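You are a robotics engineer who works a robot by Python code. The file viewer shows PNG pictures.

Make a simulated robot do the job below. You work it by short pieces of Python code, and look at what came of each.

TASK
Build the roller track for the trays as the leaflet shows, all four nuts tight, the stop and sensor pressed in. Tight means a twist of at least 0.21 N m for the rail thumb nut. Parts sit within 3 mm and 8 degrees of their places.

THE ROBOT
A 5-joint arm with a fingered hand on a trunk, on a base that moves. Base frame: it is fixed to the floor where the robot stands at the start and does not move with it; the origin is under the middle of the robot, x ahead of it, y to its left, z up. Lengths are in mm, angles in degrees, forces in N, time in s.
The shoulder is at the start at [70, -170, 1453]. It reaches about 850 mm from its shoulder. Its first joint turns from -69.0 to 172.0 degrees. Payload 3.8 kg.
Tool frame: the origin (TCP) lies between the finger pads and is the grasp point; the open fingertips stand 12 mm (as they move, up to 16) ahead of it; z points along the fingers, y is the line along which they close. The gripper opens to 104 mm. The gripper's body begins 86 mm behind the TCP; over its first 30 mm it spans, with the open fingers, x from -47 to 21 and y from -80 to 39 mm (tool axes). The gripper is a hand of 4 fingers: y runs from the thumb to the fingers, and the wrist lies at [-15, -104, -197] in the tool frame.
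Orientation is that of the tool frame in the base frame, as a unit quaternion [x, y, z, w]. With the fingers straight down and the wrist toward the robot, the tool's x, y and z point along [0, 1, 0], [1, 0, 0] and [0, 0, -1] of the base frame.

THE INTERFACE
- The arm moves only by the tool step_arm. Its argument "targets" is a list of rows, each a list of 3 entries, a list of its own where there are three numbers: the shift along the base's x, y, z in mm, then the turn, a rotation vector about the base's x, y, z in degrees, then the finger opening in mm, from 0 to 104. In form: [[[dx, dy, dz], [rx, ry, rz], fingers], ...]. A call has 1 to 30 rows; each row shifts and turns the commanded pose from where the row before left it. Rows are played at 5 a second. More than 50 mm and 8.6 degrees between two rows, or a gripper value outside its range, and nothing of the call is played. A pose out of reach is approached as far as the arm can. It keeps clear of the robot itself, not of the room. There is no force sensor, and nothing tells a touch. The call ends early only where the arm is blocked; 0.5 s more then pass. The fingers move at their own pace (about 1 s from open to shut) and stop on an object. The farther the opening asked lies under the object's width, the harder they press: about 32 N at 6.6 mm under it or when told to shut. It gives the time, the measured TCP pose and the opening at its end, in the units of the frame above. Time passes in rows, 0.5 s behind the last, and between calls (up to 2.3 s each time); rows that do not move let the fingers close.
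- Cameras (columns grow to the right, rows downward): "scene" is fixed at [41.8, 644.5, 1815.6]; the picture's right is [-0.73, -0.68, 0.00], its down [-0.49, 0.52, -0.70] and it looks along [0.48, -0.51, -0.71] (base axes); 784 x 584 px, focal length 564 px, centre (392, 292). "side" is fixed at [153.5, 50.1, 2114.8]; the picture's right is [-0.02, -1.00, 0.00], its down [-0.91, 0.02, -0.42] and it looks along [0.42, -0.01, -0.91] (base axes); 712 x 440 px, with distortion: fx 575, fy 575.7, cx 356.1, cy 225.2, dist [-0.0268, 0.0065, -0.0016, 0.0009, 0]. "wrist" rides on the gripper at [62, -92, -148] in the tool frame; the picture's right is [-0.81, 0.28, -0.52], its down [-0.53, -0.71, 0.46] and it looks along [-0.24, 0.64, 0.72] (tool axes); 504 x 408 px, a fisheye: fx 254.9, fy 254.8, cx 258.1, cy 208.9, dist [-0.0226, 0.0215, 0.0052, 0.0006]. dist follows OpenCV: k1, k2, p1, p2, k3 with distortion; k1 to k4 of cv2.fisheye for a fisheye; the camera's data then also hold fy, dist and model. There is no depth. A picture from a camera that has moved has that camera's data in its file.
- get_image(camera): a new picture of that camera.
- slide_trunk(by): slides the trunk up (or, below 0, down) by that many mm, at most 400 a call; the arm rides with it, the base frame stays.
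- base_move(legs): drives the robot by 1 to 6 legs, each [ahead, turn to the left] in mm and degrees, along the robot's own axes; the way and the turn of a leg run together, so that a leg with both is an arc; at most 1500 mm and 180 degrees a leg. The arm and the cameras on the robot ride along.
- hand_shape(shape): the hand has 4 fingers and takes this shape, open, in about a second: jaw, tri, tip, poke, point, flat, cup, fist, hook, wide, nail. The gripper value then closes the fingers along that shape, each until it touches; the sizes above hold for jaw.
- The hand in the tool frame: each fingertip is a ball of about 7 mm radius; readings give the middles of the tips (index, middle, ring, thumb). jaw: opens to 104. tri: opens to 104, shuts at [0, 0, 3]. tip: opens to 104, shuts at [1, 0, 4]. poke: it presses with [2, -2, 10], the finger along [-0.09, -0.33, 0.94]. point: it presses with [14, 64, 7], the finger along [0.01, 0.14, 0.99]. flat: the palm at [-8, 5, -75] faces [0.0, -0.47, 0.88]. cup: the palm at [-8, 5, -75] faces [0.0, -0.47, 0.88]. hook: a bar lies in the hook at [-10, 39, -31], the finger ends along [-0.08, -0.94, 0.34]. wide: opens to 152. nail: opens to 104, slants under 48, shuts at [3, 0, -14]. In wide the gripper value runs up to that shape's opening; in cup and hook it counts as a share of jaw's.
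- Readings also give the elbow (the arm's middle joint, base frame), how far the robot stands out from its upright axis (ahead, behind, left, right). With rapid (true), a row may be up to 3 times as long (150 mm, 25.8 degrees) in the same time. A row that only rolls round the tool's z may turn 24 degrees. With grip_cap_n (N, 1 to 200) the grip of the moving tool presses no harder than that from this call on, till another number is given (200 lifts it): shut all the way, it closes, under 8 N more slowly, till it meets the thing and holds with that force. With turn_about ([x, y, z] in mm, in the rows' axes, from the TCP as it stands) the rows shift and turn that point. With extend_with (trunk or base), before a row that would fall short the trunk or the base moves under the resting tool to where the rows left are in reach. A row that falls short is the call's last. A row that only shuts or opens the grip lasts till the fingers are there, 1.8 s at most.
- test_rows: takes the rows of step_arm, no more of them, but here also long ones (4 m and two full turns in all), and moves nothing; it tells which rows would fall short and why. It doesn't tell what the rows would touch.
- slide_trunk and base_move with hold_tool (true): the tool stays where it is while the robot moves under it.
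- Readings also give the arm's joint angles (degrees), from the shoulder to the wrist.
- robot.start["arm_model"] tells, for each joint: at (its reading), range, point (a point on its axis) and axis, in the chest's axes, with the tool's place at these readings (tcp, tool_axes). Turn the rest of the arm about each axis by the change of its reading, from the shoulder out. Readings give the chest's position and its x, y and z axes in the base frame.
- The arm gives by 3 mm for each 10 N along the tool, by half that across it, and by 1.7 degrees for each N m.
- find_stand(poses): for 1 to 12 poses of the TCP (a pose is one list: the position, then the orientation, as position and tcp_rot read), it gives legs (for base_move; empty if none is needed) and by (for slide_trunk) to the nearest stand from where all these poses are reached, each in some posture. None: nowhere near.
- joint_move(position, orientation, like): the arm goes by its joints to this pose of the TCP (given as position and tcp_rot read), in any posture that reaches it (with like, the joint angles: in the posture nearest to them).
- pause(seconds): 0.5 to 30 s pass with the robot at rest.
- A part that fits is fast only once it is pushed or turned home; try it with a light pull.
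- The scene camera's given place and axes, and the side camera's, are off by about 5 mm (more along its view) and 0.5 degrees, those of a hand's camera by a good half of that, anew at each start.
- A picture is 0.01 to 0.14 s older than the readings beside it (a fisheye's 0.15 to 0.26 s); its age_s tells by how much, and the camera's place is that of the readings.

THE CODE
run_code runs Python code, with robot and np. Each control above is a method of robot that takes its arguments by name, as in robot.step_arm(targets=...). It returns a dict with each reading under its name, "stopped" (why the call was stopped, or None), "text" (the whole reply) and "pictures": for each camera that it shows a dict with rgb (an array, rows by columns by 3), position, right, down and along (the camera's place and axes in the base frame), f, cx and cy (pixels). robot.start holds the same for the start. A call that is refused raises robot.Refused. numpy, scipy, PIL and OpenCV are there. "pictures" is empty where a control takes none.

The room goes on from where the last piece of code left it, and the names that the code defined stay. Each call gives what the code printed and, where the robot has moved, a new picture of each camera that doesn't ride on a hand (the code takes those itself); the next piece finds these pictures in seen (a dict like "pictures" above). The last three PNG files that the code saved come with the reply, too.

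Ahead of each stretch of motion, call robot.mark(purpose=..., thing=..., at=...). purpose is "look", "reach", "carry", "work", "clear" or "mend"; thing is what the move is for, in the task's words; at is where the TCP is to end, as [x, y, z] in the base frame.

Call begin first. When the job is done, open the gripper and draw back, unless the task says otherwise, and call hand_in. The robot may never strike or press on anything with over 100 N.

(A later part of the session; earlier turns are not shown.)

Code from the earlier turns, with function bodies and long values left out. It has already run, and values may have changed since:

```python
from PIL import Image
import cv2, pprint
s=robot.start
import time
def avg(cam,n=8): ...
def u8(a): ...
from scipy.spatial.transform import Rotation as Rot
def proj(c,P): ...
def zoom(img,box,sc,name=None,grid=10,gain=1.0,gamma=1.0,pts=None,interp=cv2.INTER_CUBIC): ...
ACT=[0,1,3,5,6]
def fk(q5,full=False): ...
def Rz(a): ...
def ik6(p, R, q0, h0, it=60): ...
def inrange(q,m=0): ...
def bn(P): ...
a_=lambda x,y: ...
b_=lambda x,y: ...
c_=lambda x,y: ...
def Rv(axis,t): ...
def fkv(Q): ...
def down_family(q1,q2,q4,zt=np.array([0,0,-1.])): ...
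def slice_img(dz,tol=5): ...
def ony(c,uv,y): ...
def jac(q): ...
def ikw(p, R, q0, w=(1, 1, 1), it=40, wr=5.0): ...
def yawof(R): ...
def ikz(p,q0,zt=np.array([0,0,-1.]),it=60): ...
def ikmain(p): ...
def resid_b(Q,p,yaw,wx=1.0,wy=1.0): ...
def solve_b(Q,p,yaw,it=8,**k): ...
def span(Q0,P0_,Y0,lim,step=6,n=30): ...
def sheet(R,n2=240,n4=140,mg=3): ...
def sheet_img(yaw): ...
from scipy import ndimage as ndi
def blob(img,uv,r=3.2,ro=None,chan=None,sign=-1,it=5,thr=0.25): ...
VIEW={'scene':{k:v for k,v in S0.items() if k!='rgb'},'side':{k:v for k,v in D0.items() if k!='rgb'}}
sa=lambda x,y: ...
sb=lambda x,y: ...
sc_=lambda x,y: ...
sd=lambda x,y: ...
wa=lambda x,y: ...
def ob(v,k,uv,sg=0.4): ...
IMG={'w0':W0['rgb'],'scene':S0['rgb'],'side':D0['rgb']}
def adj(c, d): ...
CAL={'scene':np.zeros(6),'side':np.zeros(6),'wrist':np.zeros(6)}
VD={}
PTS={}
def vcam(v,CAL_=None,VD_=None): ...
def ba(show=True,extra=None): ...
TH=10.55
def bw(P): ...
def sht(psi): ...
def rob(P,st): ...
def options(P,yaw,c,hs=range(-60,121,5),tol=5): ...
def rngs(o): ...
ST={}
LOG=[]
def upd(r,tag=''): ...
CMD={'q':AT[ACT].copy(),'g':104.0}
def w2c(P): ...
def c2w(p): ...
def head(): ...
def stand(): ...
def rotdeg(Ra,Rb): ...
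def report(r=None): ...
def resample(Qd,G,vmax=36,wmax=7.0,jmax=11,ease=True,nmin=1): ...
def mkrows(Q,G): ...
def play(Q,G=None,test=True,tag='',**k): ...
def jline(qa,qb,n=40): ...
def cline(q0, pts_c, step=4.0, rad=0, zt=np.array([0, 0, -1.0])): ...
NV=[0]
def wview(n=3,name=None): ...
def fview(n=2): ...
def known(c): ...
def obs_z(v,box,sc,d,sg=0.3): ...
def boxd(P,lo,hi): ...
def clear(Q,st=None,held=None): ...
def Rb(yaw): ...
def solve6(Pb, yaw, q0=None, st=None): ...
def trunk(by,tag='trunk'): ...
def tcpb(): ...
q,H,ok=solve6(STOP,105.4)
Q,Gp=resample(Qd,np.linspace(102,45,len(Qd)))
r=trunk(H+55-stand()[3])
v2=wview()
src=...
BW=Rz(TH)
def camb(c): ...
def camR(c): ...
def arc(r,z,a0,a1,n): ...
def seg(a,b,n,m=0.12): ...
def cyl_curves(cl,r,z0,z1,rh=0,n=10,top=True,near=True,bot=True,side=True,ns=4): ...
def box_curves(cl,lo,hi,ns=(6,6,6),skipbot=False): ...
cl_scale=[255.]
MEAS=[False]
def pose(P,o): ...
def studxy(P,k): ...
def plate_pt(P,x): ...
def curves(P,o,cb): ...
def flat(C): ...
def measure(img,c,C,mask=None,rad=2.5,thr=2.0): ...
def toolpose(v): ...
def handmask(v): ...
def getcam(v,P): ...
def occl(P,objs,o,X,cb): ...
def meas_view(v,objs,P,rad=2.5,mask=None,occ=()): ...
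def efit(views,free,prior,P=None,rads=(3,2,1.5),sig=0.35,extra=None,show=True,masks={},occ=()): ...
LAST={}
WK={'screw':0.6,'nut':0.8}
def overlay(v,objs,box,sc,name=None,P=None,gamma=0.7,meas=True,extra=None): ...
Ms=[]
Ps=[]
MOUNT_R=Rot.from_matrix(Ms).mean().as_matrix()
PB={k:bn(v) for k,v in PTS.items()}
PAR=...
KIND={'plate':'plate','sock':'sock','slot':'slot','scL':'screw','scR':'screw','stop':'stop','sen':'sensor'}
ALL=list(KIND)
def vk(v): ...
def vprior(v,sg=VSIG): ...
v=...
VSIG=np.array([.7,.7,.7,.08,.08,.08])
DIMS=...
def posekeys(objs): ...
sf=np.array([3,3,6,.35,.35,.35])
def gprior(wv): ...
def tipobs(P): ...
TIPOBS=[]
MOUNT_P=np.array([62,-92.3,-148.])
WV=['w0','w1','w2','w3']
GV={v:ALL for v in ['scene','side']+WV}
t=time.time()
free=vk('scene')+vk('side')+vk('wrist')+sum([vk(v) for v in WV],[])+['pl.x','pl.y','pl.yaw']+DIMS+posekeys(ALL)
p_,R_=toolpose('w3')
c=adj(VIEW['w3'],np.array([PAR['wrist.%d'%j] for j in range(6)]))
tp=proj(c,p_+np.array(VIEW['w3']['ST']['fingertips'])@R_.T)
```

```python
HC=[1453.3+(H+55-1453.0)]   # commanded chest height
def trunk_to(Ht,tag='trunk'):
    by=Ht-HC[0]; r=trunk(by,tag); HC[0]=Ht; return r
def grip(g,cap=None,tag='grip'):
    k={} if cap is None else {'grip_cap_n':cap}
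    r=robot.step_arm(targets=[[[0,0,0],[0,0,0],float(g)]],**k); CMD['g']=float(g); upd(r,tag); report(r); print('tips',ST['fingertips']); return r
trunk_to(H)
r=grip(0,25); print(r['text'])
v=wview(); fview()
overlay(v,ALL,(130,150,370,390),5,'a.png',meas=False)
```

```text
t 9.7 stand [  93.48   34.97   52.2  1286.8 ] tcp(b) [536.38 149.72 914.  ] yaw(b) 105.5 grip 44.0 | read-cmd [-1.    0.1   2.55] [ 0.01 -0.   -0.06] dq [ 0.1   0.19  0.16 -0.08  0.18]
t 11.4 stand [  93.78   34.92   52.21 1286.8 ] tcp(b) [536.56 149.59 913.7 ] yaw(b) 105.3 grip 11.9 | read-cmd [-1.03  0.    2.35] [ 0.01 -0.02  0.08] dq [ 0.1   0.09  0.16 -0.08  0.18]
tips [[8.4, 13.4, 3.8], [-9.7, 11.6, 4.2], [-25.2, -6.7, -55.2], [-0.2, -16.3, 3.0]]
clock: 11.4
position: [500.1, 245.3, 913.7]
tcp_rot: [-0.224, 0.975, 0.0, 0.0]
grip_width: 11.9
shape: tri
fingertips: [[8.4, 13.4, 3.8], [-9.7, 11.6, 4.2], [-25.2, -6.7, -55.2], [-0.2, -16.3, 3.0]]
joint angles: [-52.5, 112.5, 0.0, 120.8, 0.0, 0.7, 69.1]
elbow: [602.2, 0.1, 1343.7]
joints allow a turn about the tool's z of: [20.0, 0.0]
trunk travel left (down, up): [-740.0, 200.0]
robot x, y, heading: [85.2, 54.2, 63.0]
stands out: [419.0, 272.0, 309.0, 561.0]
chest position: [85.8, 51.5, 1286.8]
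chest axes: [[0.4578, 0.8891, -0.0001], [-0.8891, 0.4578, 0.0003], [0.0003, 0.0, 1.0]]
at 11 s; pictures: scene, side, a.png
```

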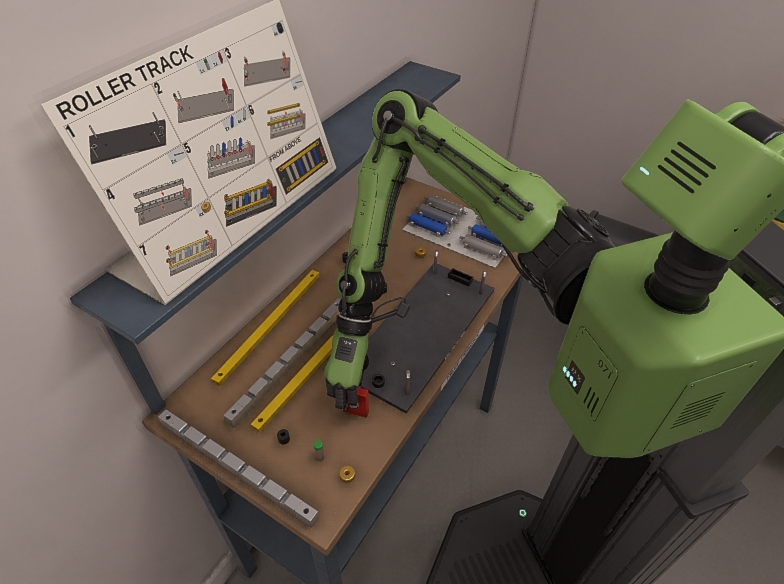

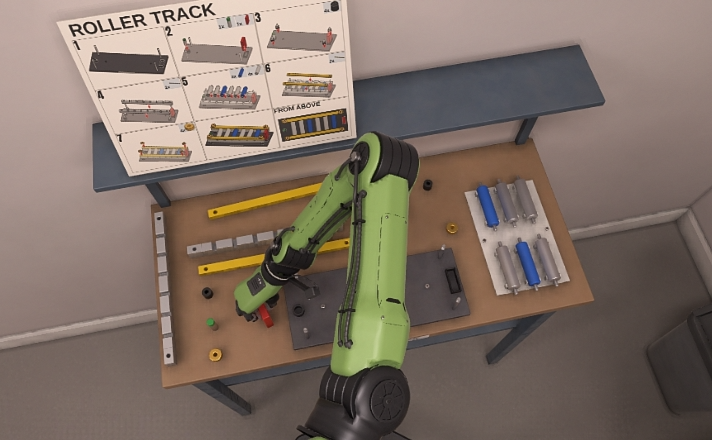

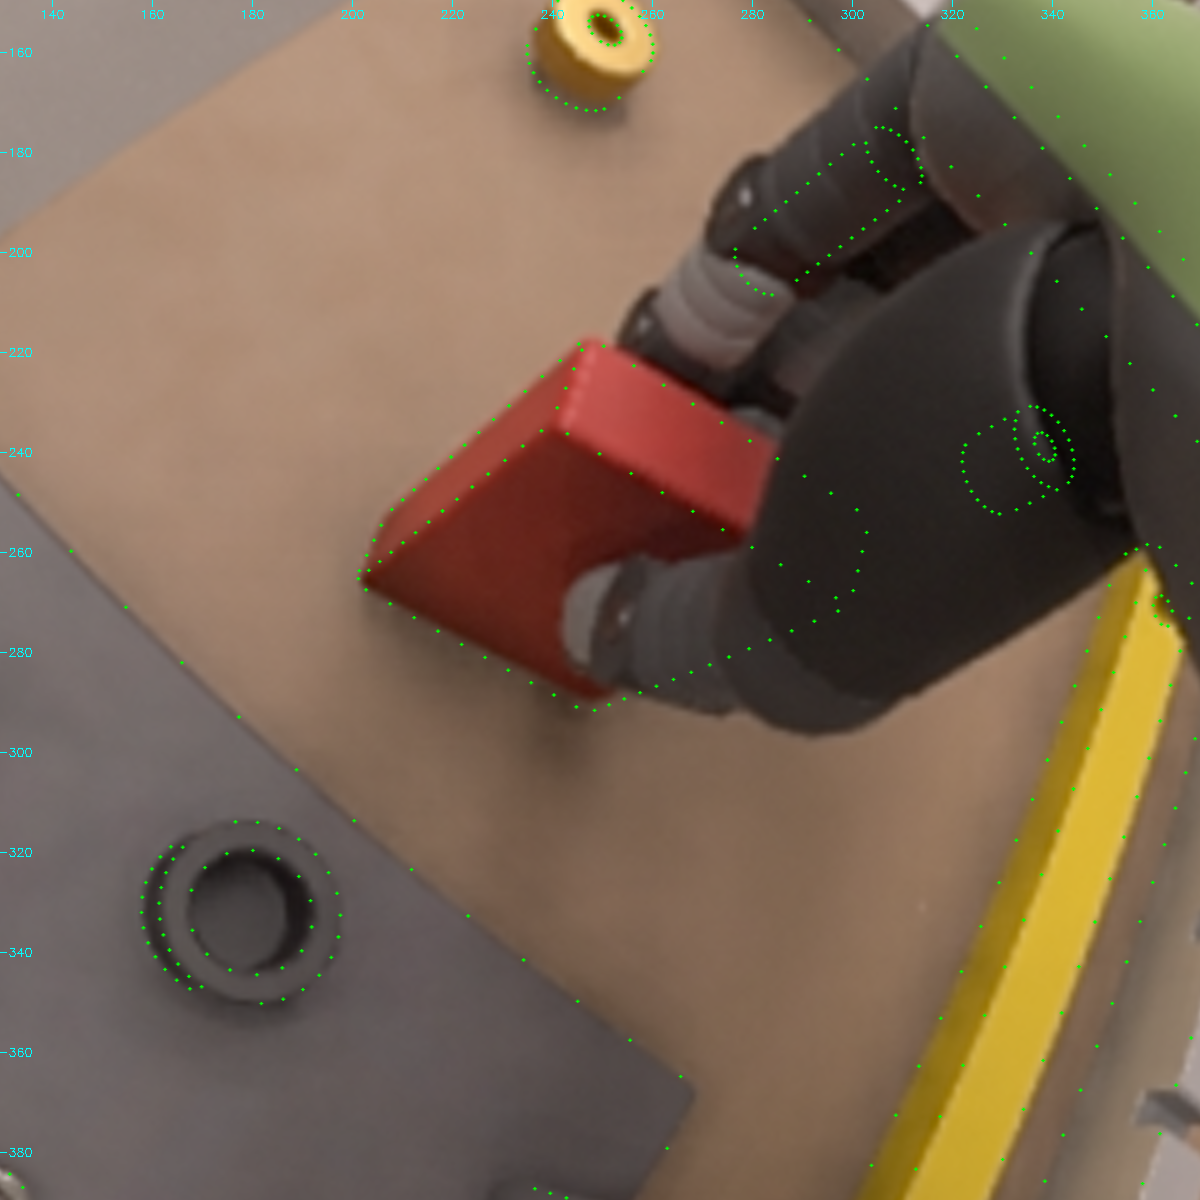

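```python
def caltool(v,P=None):
    # tool pose (bench axes) from the fitted wrist view
    P=PAR if P is None else P
    c=adj(VIEW[v],np.array([P.get(k,0.) for k in vk(v)])); Rt=camR(c).T@MOUNT_R
    return BW.T@(c['position']-Rt@MOUNT_P),BW.T@Rt
STAT=[o for o in ALL if o!='stop']
efit({'w4':STAT},vk('w4'),vprior('w4'),show=2,occ=['stop'])
six=lambda o:[o+'.'+k for k in('x','y','z','rx','ry','yaw')]
PAR_stop0={k:PAR.get(k,0.) for k in six('stop')}
efit({'w4':['stop']},six('stop'),{'stop.z':(0.,0.2),'stop.rx':(0.,1.5),'stop.ry':(0.,1.5)},show=2)
overlay('w4',['stop'],(190,205,300,300),8,'a.png')
pcs=np.mean([l[1]['pc'] for l in LOG[1:]],0); hd=np.mean([np.degrees(np.arctan2(l[1]['Rc'][1,0],l[1]['Rc'][0,0])) for l in LOG[1:]])
for v,Hc in(('w1',1453.3),('w2',1453.3),('w3',H+55.3),('w4',H)):
    p,R=caltool(v); C_=VIEW[v]['CMD']; pc=bn(np.r_[pcs[:2],Hc]+Rz(hd)@C_['p']); Rc=BW.T@Rz(hd)@C_['R']
    print(v,'seen-cmd',p-pc,rotdeg(R,Rc),'read-cmd',bn(VIEW[v]['ST']['p'])-pc,'pic-cmd',bn(toolpose(v)[0])-pc)
```

```text
fit n=306 med|r|=0.16 w4.0=-0.56(0.15) w4.1=0.35(0.10) w4.2=0.13(0.08) w4.3=-0.03(0.02) w4.4=0.05(0.03) w4.5=0.06(0.02)
fit n=39 med|r|=0.17 stop.x=535.69(0.12) stop.y=149.35(0.20) stop.z=-0.01(0.20) stop.rx=-0.18(1.42) stop.ry=0.10(0.21) stop.yaw=16.12(0.43)
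w1 seen-cmd [-0.07  0.71 -0.64] [-0.01  0.08  0.05] read-cmd [ 0.25 -0.75 -0.2 ] pic-cmd [-0.02  0.21 -0.17]
w2 seen-cmd [ 0.04 -0.65 -0.65] [-0.01  0.01 -0.09] read-cmd [-1.52 -0.12  0.03] pic-cmd [-0.26  0.63 -0.79]
w3 seen-cmd [ 0.18  0.4  -1.1 ] [0.01 0.02 0.02] read-cmd [-0.77  1.16 -0.  ] pic-cmd [-0.07 -0.75 -0.59]
w4 seen-cmd [-0.36 -0.12 -0.25] [-0.03  0.08 -0.03] read-cmd [-0.38 -0.03  0.7 ] pic-cmd [-0.37  0.24  0.26]
at 11 s; pictures: a.png
```

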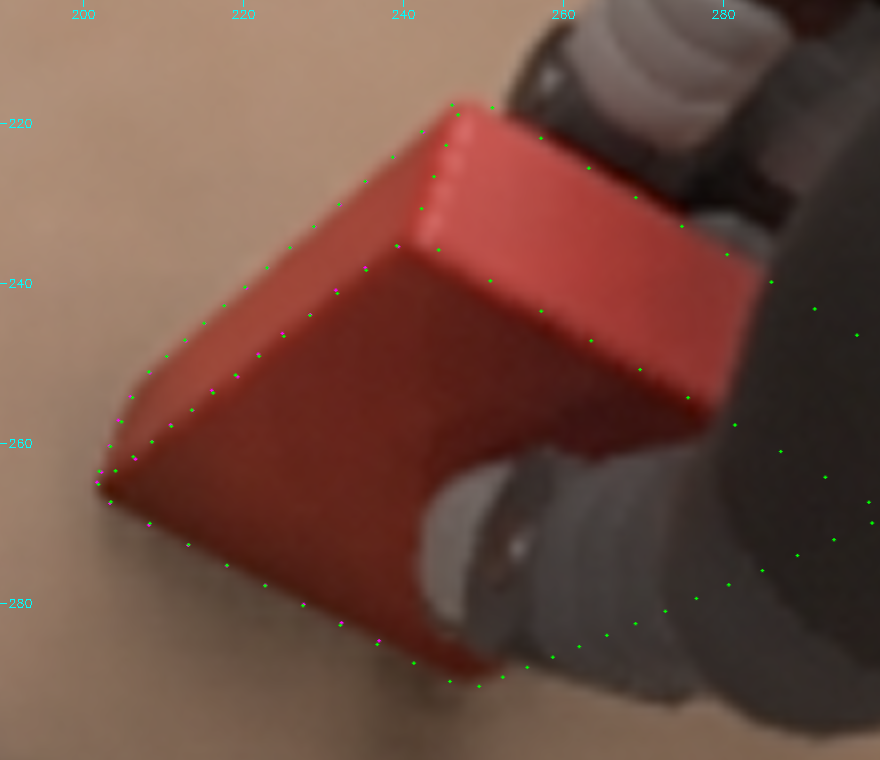

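```python
src=r'''
def handmask(v,fingers=None):
    fingers=MASKF[0] if fingers is None else fingers
    m=np.zeros((408,504),np.uint8); c=VIEW[v]; p,R=toolpose(v); cc=adj(c,np.array([PAR[k] for k in vk('wrist')])); T=np.array(c['ST']['fingertips']) if 'ST' in c else np.array(s['fingertips'])
    cv2.fillPoly(m,[np.array([(274,268),(279,240),(298,212),(316,200),(308,175),(313,148),(340,138),(400,157),(460,185),(504,160),(504,408),(470,408),(428,382),(408,325),(380,312),(352,275),(310,305),(285,305)])],1)
    def cap(a,b,r):
        for t in np.linspace(0,1,8):
            X=p+R@(np.array(a)*(1-t)+np.array(b)*t); u=proj(cc,X)[0]; cv2.circle(m,(int(round(u[0])),int(round(u[1]))),int(255*r/np.linalg.norm(X-cc['position'])+2),1,-1)
    for i,kx in((0,12),(1,-8),(2,-27)):
        if T[i][2]>-25 and fingers:
            mid=[(T[i][0]+kx)/2,max(T[i][1]*.45+30,T[i][1]+4),-22]; cap(T[i],mid,8); cap(mid,[kx,48,-55],10)
    mid=[0,T[3][1]*.7-18,-22]; cap(T[3],mid,8.5); cap(mid,[0,T[3][1]*.3-36,-55],13)
    yy,xx=np.mgrid[:408,:504]; m[np.hypot(xx-258,yy-209)>272]=1
    return m>0
MASKF=[True]
BASE={'n':[], 'H':None}
def upd(r,tag=''):
    for k in ['position','tcp_rot','grip_width','fingertips','joint angles','chest position','chest axes','robot x, y, heading','clock','shape','elbow','stands out','trunk travel left (down, up)']:
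        if k in r: ST[k]=r[k]
    M=np.array(ST['chest axes'],float).T
    rec=(ST['chest position'][0],ST['chest position'][1],np.degrees(np.arctan2(M[1,0]-M[0,1],M[0,0]+M[1,1])))
    if not BASE['n'] or np.abs(np.array(rec)-BASE['n'][-1]).max()>0.0: BASE['n'].append(rec)
    if not BASE.get('fix'):
        m=np.mean(BASE['n'],0); ST['Rc']=Rz(m[2]); ST['pc']=np.array([m[0],m[1],HC[0]])
    else: ST['pc']=np.r_[ST['pc'][:2],HC[0]]
    ST['q']=np.array(ST['joint angles'])[ACT]; ST['p']=np.array(ST['position'],float); ST['R']=Rot.from_quat(ST['tcp_rot']).as_matrix()
    LOG.append((tag,dict(ST),CMD['q'].copy()))
    return r
def trunk_to(Ht,tag='trunk'):
    by=Ht-HC[0]; r=robot.slide_trunk(by=float(by)); HC[0]=float(Ht); upd(r,tag); report(r)
    if r.get('stopped'): print(r['text']); raise RuntimeError('stopped')
    return r
def base(legs,tag='base'):
    r=robot.base_move(legs=[[float(a),float(b)] for a,b in legs]); BASE['n']=[]; BASE['fix']=False; upd(r,tag); report(r)
    if r.get('stopped'): print(r['text']); raise RuntimeError('stopped')
    return r
def cmdtool(): return bn(c2w(CMD['p'])),BW.T@ST['Rc']@CMD['R']
def wview(n=3,name=None,usecmd=True):
    NV[0]+=1; v=name or 'w%d'%NV[0]
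    W,_=avg('wrist',n); IMG[v]=W['rgb']; c={k:x for k,x in W.items() if k!='rgb'}; c['read']=dict(c)
    if usecmd:
        Rt=ST['Rc']@CMD['R']; c['position']=c2w(CMD['p'])+Rt@MOUNT_P; c['right'],c['down'],c['along']=MOUNT_R@Rt.T
    VIEW[v]=c; c['ST']=dict(ST); c['CMD']=dict(CMD); c['cmd']=cmdtool()
    return v
def locate(v,objs,occ=(),sg=None,rads=(3,2,1.4)):
    efit({v:objs},vk(v),vprior(v,VSIG if sg is None else sg),show=False,occ=occ,rads=rads)
    p,R=caltool(v); pc,Rc=VIEW[v]['cmd'] if 'cmd' in VIEW[v] else (p,R)
    print(v,'n',{o:len(m[0]) for o,m in LAST['M'][v].items()},'\n   seen tcp',p,'seen-cmd',p-pc,rotdeg(R,Rc),'sd',np.array(list(LAST['sd'].values())))
    return p,R
HELD={}
def setpose(o,R,t,P=None):
    P=PAR if P is None else P
    z=R[:,2]; ax=np.cross([0,0,1.],z); an=np.arctan2(np.linalg.norm(ax),z[2]); rv=ax/max(np.linalg.norm(ax),1e-12)*an
    R2=Rot.from_rotvec(rv).as_matrix().T@R
    P.update({o+'.x':t[0],o+'.y':t[1],o+'.z':t[2]-P['zb'],o+'.rx':np.degrees(rv[0]),o+'.ry':np.degrees(rv[1]),o+'.yaw':np.degrees(np.arctan2(R2[1,0],R2[0,0]))})
def attach(o,v):
    p,R=caltool(v); Ro,to=pose(PAR,o); HELD[o]=(R.T@Ro,R.T@(to-p))
    print('held',o,'origin in tool',HELD[o][1],'axis z in tool',HELD[o][0][:,2].round(4)*57.3,'x-axis angle %.2f'%np.degrees(np.arctan2(HELD[o][0][1,0],HELD[o][0][0,0])))
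def carry(o,v=None):
    p,R=caltool(v) if v else cmdtool(); setpose(o,R@HELD[o][0],p+R@HELD[o][1])
def fitheld(o,v,pr,keys=None,rads=(2.5,1.6,1.3),fingers=False,occ=()):
    MASKF[0]=fingers
    try: efit({v:[o]},[o+'.'+k for k in pr],{o+'.'+k:x for k,x in pr.items()},show=2,rads=rads,occ=occ)
    finally: MASKF[0]=True
'''
exec(src); open('lib2.py','w').write(src)
BASE['n']=[(l[1]['pc'][0],l[1]['pc'][1],np.degrees(np.arctan2(l[1]['Rc'][1,0],l[1]['Rc'][0,0]))) for l in LOG[1:]]
HC[0]=float(H); upd({})
fitheld('stop','w4',{'x':2,'y':2,'z':(0.,.2),'rx':(0.,1.5),'ry':(0.,1.5),'yaw':3}); attach('stop','w4')
def place_tool(o,Rt,tt):
    # tool pose (bench) that puts held object o at Rt,tt
    R=Rt@HELD[o][0].T; return tt-R@HELD[o][1],R
def solve6R(Pb,Rb_,q0=None,st=None):
    if st is None: Rc=ST['Rc']; pc=np.r_[ST['pc'][:2],0]
    else: Rc=Rz(st[2]+TH); pc=bw((st[0],st[1],0))
    p=Rc.T@(bw(Pb)-pc); R=Rc.T@BW@Rb_
    if q0 is None:
        Q,pp,tr=sht(yawof(R)); d,i=tr.query(p[:2]); q0=Q[i]
    q,h,ok=ik6(p,R,q0,Pb[2]-fk(q0)[0][2])
    return q,h,ok and inrange(q,1)
SL=plate_pt(PAR,[0,PAR['sloty'],PAR['pt']]); pT,RT=place_tool('stop',Rz(PAR['pl.yaw']),SL); print(SL,pT,yawof(RT))
st=stand()
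for h in (4,7,10): print(h,solve6R(pT,RT,st=(st[0],st[1],h)))
qp,Hp,ok=solve6R(pT,RT,st=(st[0],st[1],7)); Qd=jline(CMD['q'],qp); print([ (Rz(7)@x+[st[0],st[1],H+98]).round() for x in fkv(Qd)[0][::13]])
Q,_=resample(Qd,None); print(robot.test_rows(targets=mkrows(Q,np.zeros(len(Q))))['text'][:200])
```

```text
fit n=54 med|r|=0.20 stop.x=535.66(0.12) stop.y=149.43(0.17) stop.z=0.01(0.20) stop.rx=-0.22(0.16) stop.ry=0.14(0.12) stop.yaw=16.48(0.35)
held stop origin in tool [ 0.83  0.18 52.07] axis z in tool [ -0.1    0.17 -57.3 ] x-axis angle 178.90
[ 532.39 -279.57  870.7 ] [ 533.12 -279.91  922.77] 88.9611860017021
4 (array([-52.98, 125.94,  94.33,  43.68,  53.62]), np.float64(1247.8244028384456), True)
7 (array([-56.59, 121.53,  92.77,  41.8 ,  50.79]), np.float64(1279.5318616770037), True)
10 (array([-59.38, 117.24,  91.15,  40.66,  48.39]), np.float64(1304.7457652517091), True)
[array([ 487., -199., 1011.]), array([ 503., -227., 1009.]), array([ 519., -254., 1015.]), array([ 533., -280., 1030.])]
every row is in reach
fingertips at the last pose, as now bent (base frame): [[577.0, 238.0, 928.0], [588.0, 253.0, 928.0], [613.0, 254.0, 987.0], [605.0, 229.0, 929.0]]
at 11 s; pictures: scene, side
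```

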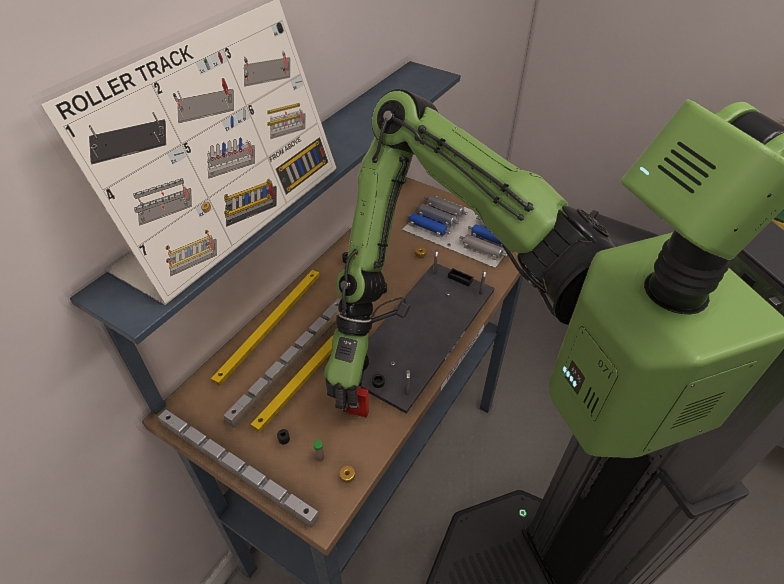

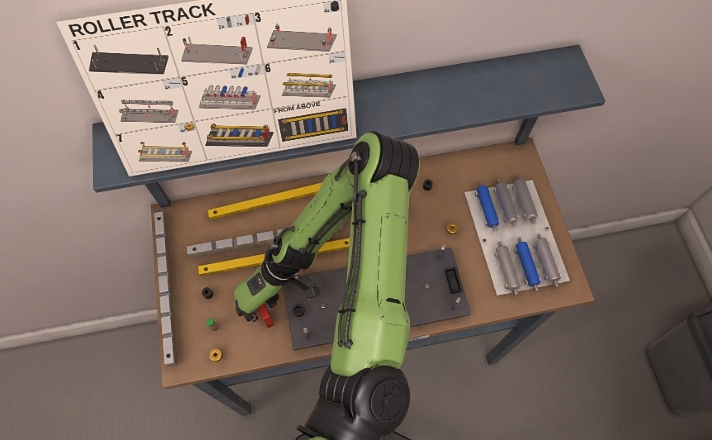

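```python
robot.mark(purpose='carry',thing='stop',at=bw(pT).round().tolist())
trunk_to(H+100)
assert 9<ST['grip_width']<15
base([[0,7-stand()[2]]])
va=wview()
qp,Hp,ok=solve6R(pT,RT,q0=qp); print(qp,Hp,ok)
Q,_=resample(jline(CMD['q'],qp),None); play(Q,tag='over slot')
vb=wview()
carry('stop',vb)
overlay(va,ALL[:5]+['stFR','stNR','stFL','stNL'],(0,60,400,408),3,'a.png',meas=False)
overlay(vb,ALL[:6]+['stFR','stNR'],(90,170,330,400),5,'b.png',meas=False)
```

```text
t 13.1 stand [  93.15   34.96   52.2  1388.33] tcp(b) [ 536.64  149.47 1012.1 ] yaw(b) 105.3 grip 8.8 | read-cmd [-0.44 -0.11 -0.9 ] [0.09 0.14 0.08] dq [-0.    0.09  0.06 -0.08  0.08]
Traceback (most recent call last):
  File "code29", line 4, in <module>
    assert 9<ST['grip_width']<15
           ^^^^^^^^^^^^^^^^^^^^^
AssertionError
at 13 s; pictures: scene, side
```

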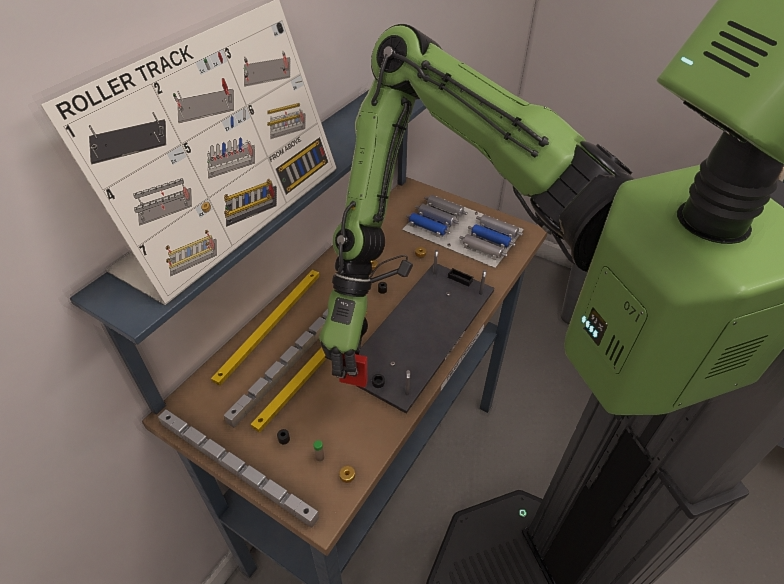

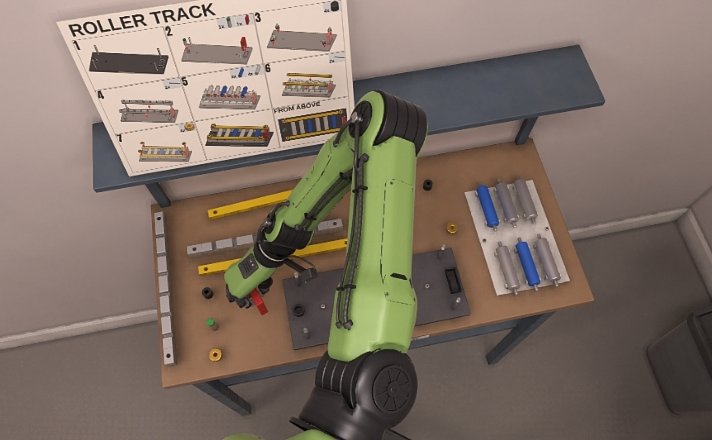

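```python
print(ST['fingertips'])
v=wview(); locate(v,STAT); carry('stop',v)
overlay(v,['stop'],(180,185,320,310),7,'a.png',meas=False)
```

```text
[[9.8, 11.4, 4.6], [-8.4, 13.5, 3.0], [-24.4, -4.0, -64.8], [-1.3, -12.6, 2.6]]
w5 n {'plate': 28, 'sock': 51, 'scL': 10, 'stFL': 19, 'stNL': 29, 'n1': 44, 'y1': 38, 'y2': 40, 'g1': 58, 'g2': 32} 
   seen tcp [ 536.54  148.25 1013.02] seen-cmd [-0.54 -1.34  0.02] [ 0.01  0.   -0.02] sd [0.22 0.18 0.11 0.03 0.03 0.02]
at 13 s; pictures: a.png
```

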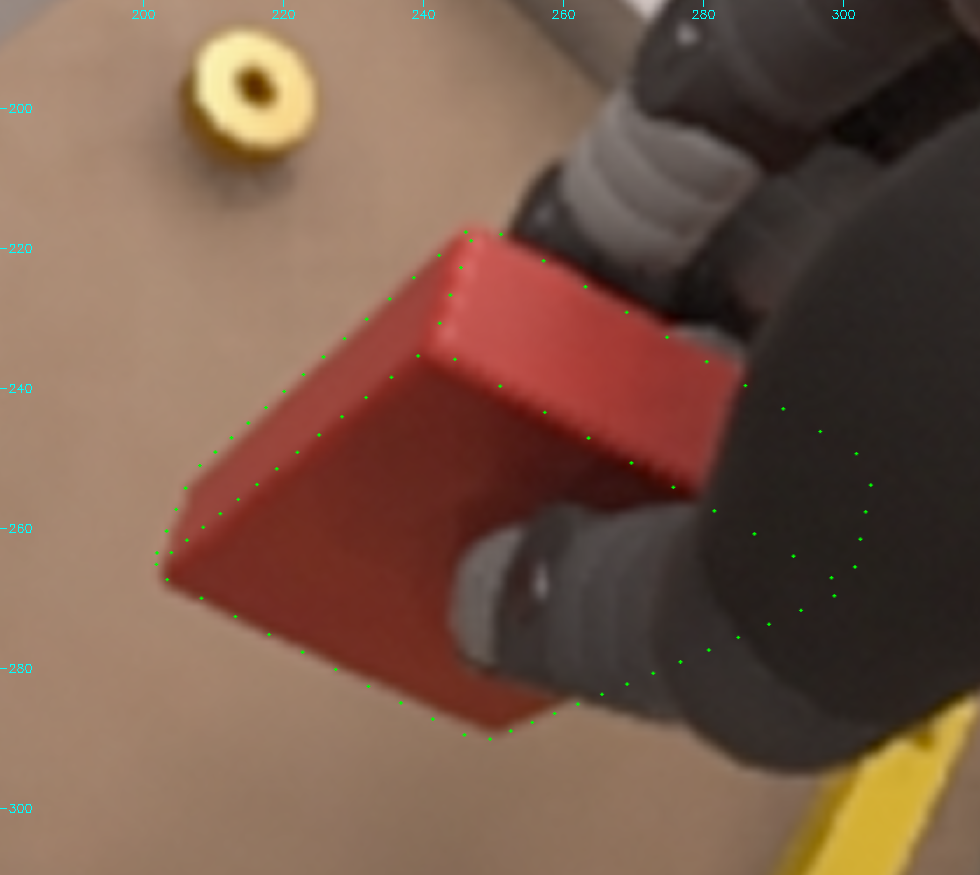

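```python
fitheld('stop',v,{'x':1,'y':1,'z':0.4,'rx':1.5,'ry':1.5,'yaw':3}); attach('stop',v)
pT,RT=place_tool('stop',Rz(PAR['pl.yaw']),SL)
base([[0,7-stand()[2]]])
va=wview()
qp,Hp,ok=solve6R(pT,RT,q0=qp); print(qp,Hp,ok)
Q,_=resample(jline(CMD['q'],qp),None); play(Q,tag='over slot')
vb=wview()
carry('stop',vb)
overlay(va,ALL[:5]+['stFR','stNR','stFL','stNL'],(0,60,400,408),3,'a.png',meas=False)
overlay(vb,ALL[:6]+['stFR','stNR'],(90,170,330,400),5,'b.png',meas=False)
```

```text
fit n=55 med|r|=0.21 stop.x=536.42(0.12) stop.y=148.68(0.23) stop.z=100.37(0.38) stop.rx=-0.35(0.19) stop.ry=-0.84(0.12) stop.yaw=17.92(0.33)
held stop origin in tool [-0.01  0.44 51.98] axis z in tool [  0.72   0.56 -57.29] x-axis angle 177.46
t 15.7 stand [  93.09   35.05    7.64 1388.33] tcp(b) [ 490.23 -193.63 1012.6 ] yaw(b) 60.8 grip 9.1 | read-cmd [ 0.44  1.19 -0.4 ] [-0.11  0.02  0.03] dq [ 0.1   0.09  0.16 -0.08  0.08]
[-56.95 120.23  92.13  42.04  51.78] 1283.2161578108678 True
t 17.9 stand [  92.93   34.47    7.65 1388.33] tcp(b) [ 533.7  -280.86 1028.1 ] yaw(b) 87.4 grip 8.8 | read-cmd [0.77 0.13 0.33] [-0.07  0.04  0.19] dq [ 0.15 -0.03  0.17 -0.04  0.32]
at 18 s; pictures: scene, side, a.png, b.png
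```

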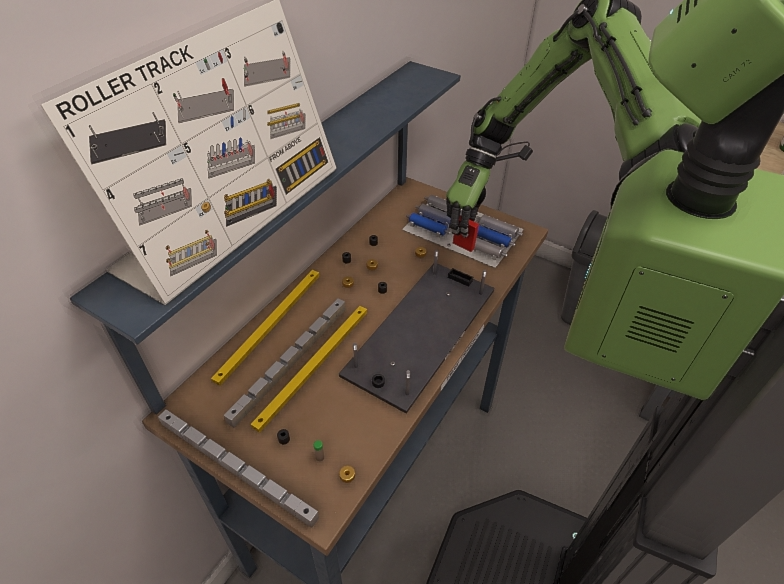

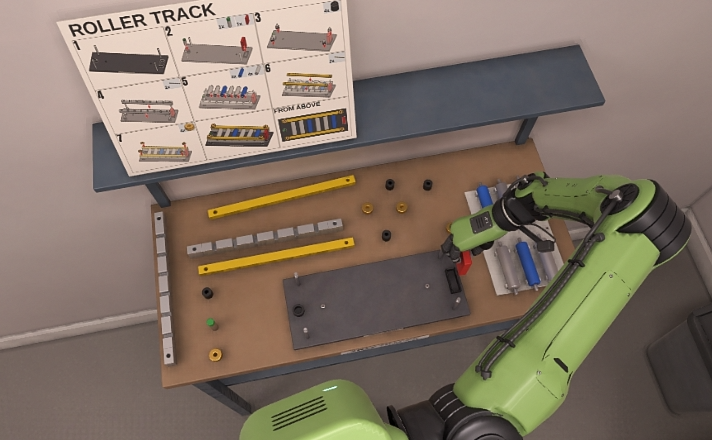

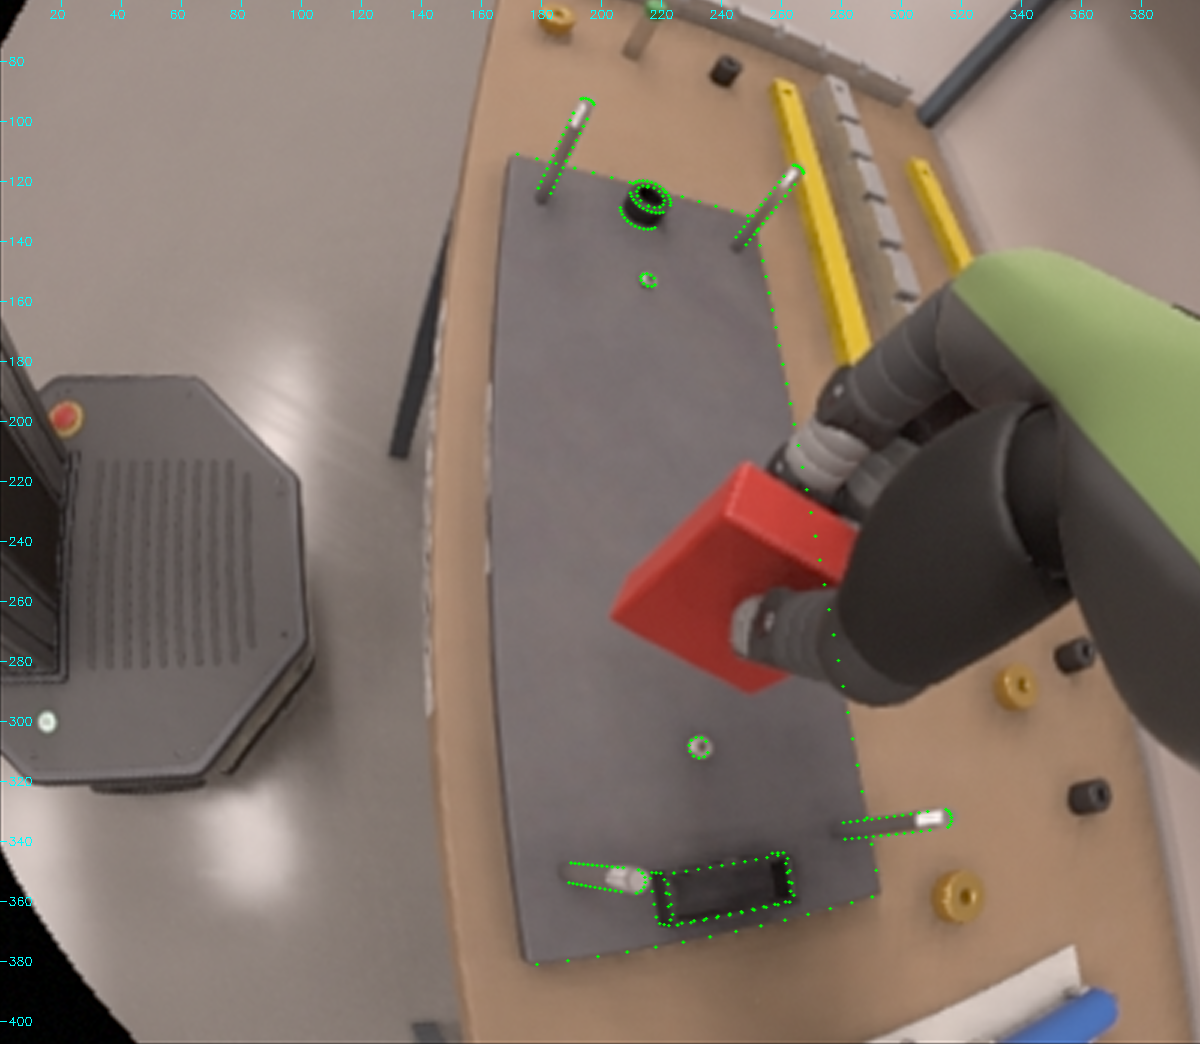

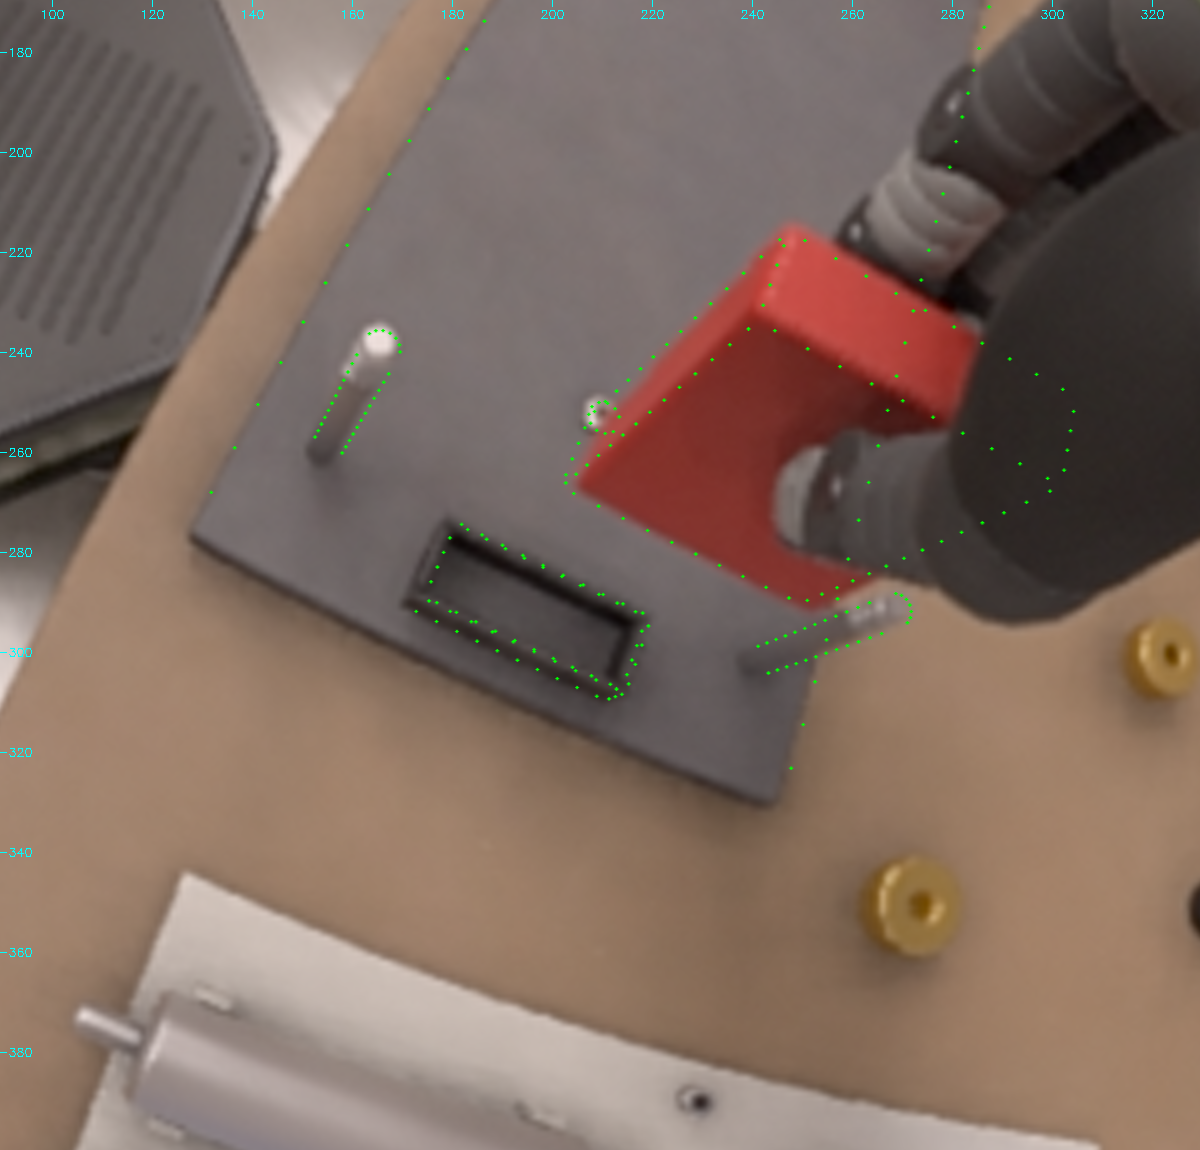

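```python
PAR.update({'slotL':57,'slotW':22,'slotl':50,'slotw':16})
for vv in (va,vb):
    locate(vv,STAT,occ=['stop']); carry('stop',vv)
    fitheld('stop',vv,{'x':3,'y':3,'z':1.5,'rx':3,'ry':3,'yaw':3},rads=(5,3,2,1.3)); attach('stop',vv)
    print(VIEW[vv]['ST']['fingertips'])
i1=overlay(vb,['stop'],(190,200,310,305),6)
def heldmask(v,o):
    carry(o,v); c=getcam(v,PAR); X=flat(curves(PAR,o,c['position'])); u=proj(c,X)
    m=np.zeros((408,504),np.uint8); cv2.fillConvexPoly(m,cv2.convexHull(u.round().astype(np.int32)),1); return cv2.dilate(m,np.ones((9,9),np.uint8))>0
MASKS={vv:heldmask(vv,'stop') for vv in('w4','w5',va,vb)}
PAR_keep={k:PAR[k] for k in six('stop')}; PAR.update(PAR_stop0)
WV=['w0','w1','w2','w3','w4','w5',va,vb]
GV={v:(ALL if v in('scene','side','w0','w1','w2','w3') else STAT) for v in ['scene','side']+WV}
free=vk('scene')+vk('side')+vk('wrist')+sum([vk(v) for v in WV],[])+['pl.x','pl.y','pl.yaw']+DIMS+posekeys(ALL)
efit(GV,free,gprior(WV),rads=(2.2,1.5,1.3),show=1,masks=MASKS)
print([round(PAR[k],2) for k in vk('wrist')])
PAR_stop0={k:PAR.get(k,0.) for k in six('stop')}; carry('stop',vb)
i2=overlay(vb,['slot','stNR','plate'],(140,225,260,330),6)
Image.fromarray(np.hstack([i1,i2])).save('a.png')
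```

```text
w6 n {'plate': 33, 'sock': 51, 'slot': 49, 'scL': 10, 'scR': 10, 'sen': 45, 'stFL': 29, 'stNL': 30, 'stFR': 30, 'stNR': 26, 'sp1': 45, 'n1': 41, 'sp3': 9, 'n3': 32, 'sp4': 50, 'y1': 72, 'y2': 41, 'g1': 64, 'g2': 41} 
   seen tcp [ 489.16 -195.16 1012.68] seen-cmd [-0.63 -0.35 -0.32] [ 0.11  0.04 -0.06] sd [0.17 0.21 0.12 0.02 0.02 0.01]
fit n=55 med|r|=0.17 stop.x=489.09(0.37) stop.y=-195.03(0.30) stop.z=101.80(0.97) stop.rx=-1.19(0.21) stop.ry=-0.81(0.23) stop.yaw=-29.64(0.31)
held stop origin in tool [ 0.04  0.02 50.22] axis z in tool [  1.38   0.72 -57.28] x-axis angle -179.59
[[7.0, 13.1, 4.3], [-9.1, 11.7, 2.4], [-25.3, -4.4, -65.1], [-0.1, -11.7, 3.2]]
w7 n {'plate': 45, 'sock': 50, 'slot': 57, 'scR': 8, 'sen': 44, 'stFL': 30, 'stNL': 31, 'stFR': 12, 'stNR': 31, 'sp1': 45, 'n1': 42, 'sp3': 48, 'n3': 31, 'sp4': 50, 'n4': 44, 'y1': 20, 'g1': 29, 'g2': 34} 
   seen tcp [ 533.76 -280.67 1026.63] seen-cmd [ 0.83  0.32 -1.14] [ 0.09 -0.05 -0.21] sd [0.25 0.15 0.13 0.02 0.03 0.02]
fit n=54 med|r|=0.12 stop.x=535.03(0.22) stop.y=-280.77(0.41) stop.z=116.60(0.91) stop.rx=-0.11(0.25) stop.ry=-2.33(0.16) stop.yaw=-3.83(0.30)
held stop origin in tool [-1.85 -0.6  49.34] axis z in tool [  3.     0.65 -57.22] x-axis angle -178.86
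[[6.2, 12.1, 3.6], [-8.7, 13.1, 2.6], [-25.3, -4.4, -65.1], [-1.2, -11.3, 2.9]]
fit n=6285 med|r|=0.16 wrist.0=-1.90(1.01) wrist.1=1.05(0.97) wrist.2=-0.46(1.43) wrist.3=-0.28(0.05) wrist.4=0.02(0.05) wrist.5=-0.05(0.06) pl.x=532.27(0.56) pl.y=-100.01(0.60) pl.yaw=0.03(0.08) zb=861.11(1.92) pt=9.82(0.16) sw=123.64(0.17) sl=330.33(0.39) sr=3.79(0.02) sh=72.70(0.19) pw=164.37(0.23) py0=-200.14(0.28) py1=200.45(0.25) socky=175.80(0.21) sockR=12.81(0.04) sockr=8.69(0.05) sockh=14.13(0.17) sloty=-180.02(0.22) slotL=55.78(0.29) slotW=21.76(0.18) slotl=51.63(0.27) slotw=19.75(0.19) sloth=13.58(0.18) scLy=120.35(0.19) scRy=-119.92(0.30) scr=4.40(0.08) sch=4.11(0.31) stopl=48.73(0.13) stopw=14.76(0.10) stoph=73.34(0.19) senr=7.76(0.05) senh=48.59(0.16) spr=10.69(0.04) sph=18.24(0.10) sphr=3.73(0.07) nutr=12.72(0.06) nuth=14.22(0.13) nuthr=4.37(0.07) yL=364.03(0.48) yW=20.30(0.08) yH=12.75(0.08) yhr=4.27(0.08) gL=363.91(0.47) gW=20.41(0.08) gH=27.07(0.09) ghr=4.08(0.07) stop.x=535.99(0.60) stop.y=148.83(0.65) stop.yaw=14.77(0.19) sen.x=535.49(0.68) sen.y=264.72(0.73) sp1.x=615.02(0.74) sp1.y=272.13(0.80) n1.x=471.02(0.66) n1.y=268.30(0.68) sp2.x=673.64(0.70) sp2.y=-156.80(0.76) n2.x=754.52(0.78) n2.y=-128.52(0.86) sp3.x=805.54(0.84) sp3.y=-195.41(0.92) n3.x=739.61(0.80) n3.y=-209.02(0.85) sp4.x=786.00(0.87) sp4.y=-286.42(0.92) n4.x=662.78(0.79) n4.y=-314.26(0.80) y1.x=673.41(0.68) y1.y=104.49(0.78) y1.yaw=0.12(0.09) y2.x=825.44(0.82) y2.y=68.84(0.94) y2.yaw=4.04(0.09) g1.x=720.85(0.73) g1.y=122.92(0.84) g1.yaw=-0.03(0.09) g2.x=650.30(0.84) g2.y=364.11(0.89) g2.yaw=90.02(0.08)
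[-1.9, 1.05, -0.46, -0.28, 0.02, -0.05]
at 18 s; pictures: a.png
```

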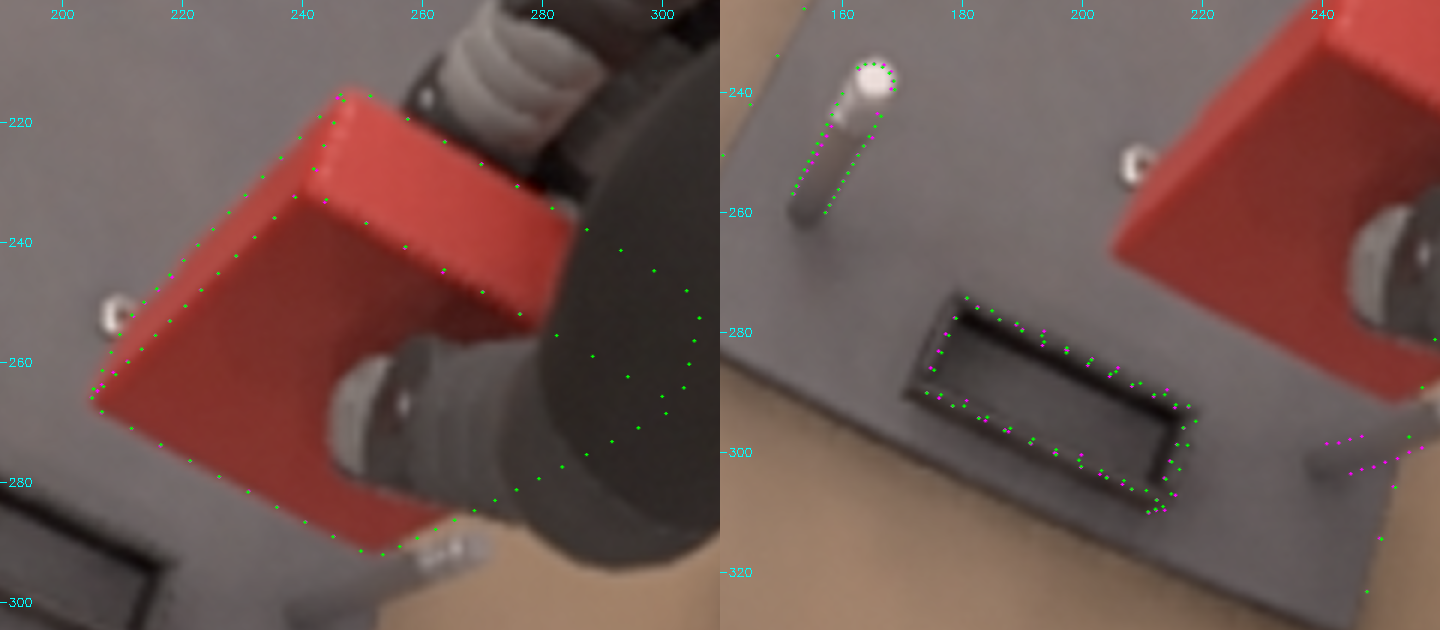

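```python
def seenoff(v):
    p,R=caltool(v); pc,Rc=VIEW[v]['cmd']; return p-pc,R@Rc.T
def aim(o,Rt,tt,v):
    # commanded tool pose that brings held o to Rt,tt, given the offset seen in view v
    dp,dR=seenoff(v); p,R=place_tool(o,Rt,tt); return p-dp,dR.T@R
def moveq(q,g=None,tag='',nmin=1,**k):
    Qd=jline(CMD['q'],q); Q,G=resample(Qd,np.linspace(CMD['g'],CMD['g'] if g is None else g,len(Qd)),nmin=nmin); return play(Q,G,tag=tag,**k)
fitheld('stop',vb,{'x':3,'y':3,'z':1.5,'rx':3,'ry':3,'yaw':3},rads=(2,1.3)); attach('stop',vb)
SL=plate_pt(PAR,[0,PAR['sloty'],PAR['pt']])
pT,RT=aim('stop',Rz(PAR['pl.yaw']),SL,vb)
qp,Hp,ok=solve6R(pT,RT,q0=CMD['q']); print(qp,Hp,ok)
moveq(qp,tag='level',grip_cap_n=12)
trunk_to(Hp+PAR['sloth']+7)
v=wview(); print(ST['fingertips'])
carry('stop',v); locate(v,STAT,occ=['stop']); carry('stop',v)
fitheld('stop',v,{'x':3,'y':3,'z':1.5,'rx':3,'ry':3,'yaw':3},rads=(5,3,2,1.3)); attach('stop',v); print('target',SL)
overlay(v,['stop','slot','stNR'],(160,200,320,310),8,'a.png')
```

```text
fit n=54 med|r|=0.12 stop.x=535.01(0.22) stop.y=-281.12(0.40) stop.z=117.28(0.88) stop.rx=-0.02(0.25) stop.ry=-2.33(0.16) stop.yaw=-3.85(0.30)
held stop origin in tool [-1.83 -1.19 48.67] axis z in tool [  3.03   0.52 -57.22] x-axis angle -178.78
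[-58.05 123.21  89.97  46.79  51.54] 1274.0927452675626 True
t 18.6 stand [  92.84   34.25    7.66 1388.33] tcp(b) [ 532.19 -278.04 1035.2 ] yaw(b) 91.5 grip 8.9 | read-cmd [0.02 1.98 0.64] [ 0.04  0.02 -0.08] dq [ 0.05  0.19  0.23 -0.19  0.16]
t 20.2 stand [  92.64   34.52    7.67 1294.68] tcp(b) [ 532.65 -278.84  941.  ] yaw(b) 91.4 grip 10.5 | read-cmd [0.68 0.89 0.09] [-0.09  0.12  0.03] dq [0.15 0.09 0.13 0.01 0.06]
[[8.8, 11.1, 4.0], [-9.4, 12.8, 3.9], [-25.3, -4.4, -65.1], [-0.1, -13.6, 3.5]]
w8 n {'plate': 56, 'sock': 49, 'slot': 32, 'scL': 10, 'sen': 37, 'stFL': 27, 'stNL': 30, 'stNR': 31, 'sp1': 42, 'n1': 17, 'n3': 12, 'sp4': 50, 'n4': 42, 'y1': 24, 'g1': 45, 'g2': 49} 
   seen tcp [ 533.92 -278.84  940.38] seen-cmd [ 1.94  0.88 -0.53] [ 0.13 -0.06  0.1 ] sd [0.16 0.1  0.12 0.02 0.03 0.02]
fit n=53 med|r|=0.17 stop.x=531.69(0.16) stop.y=-280.40(0.41) stop.z=30.49(0.92) stop.rx=0.20(0.24) stop.ry=1.94(0.16) stop.yaw=5.88(0.35)
held stop origin in tool [-0.28 -2.02 48.81] axis z in tool [  1.05   0.36 -57.29] x-axis angle 175.65
target [ 532.37 -280.02  870.93]
at 20 s; pictures: scene, side, a.png
```

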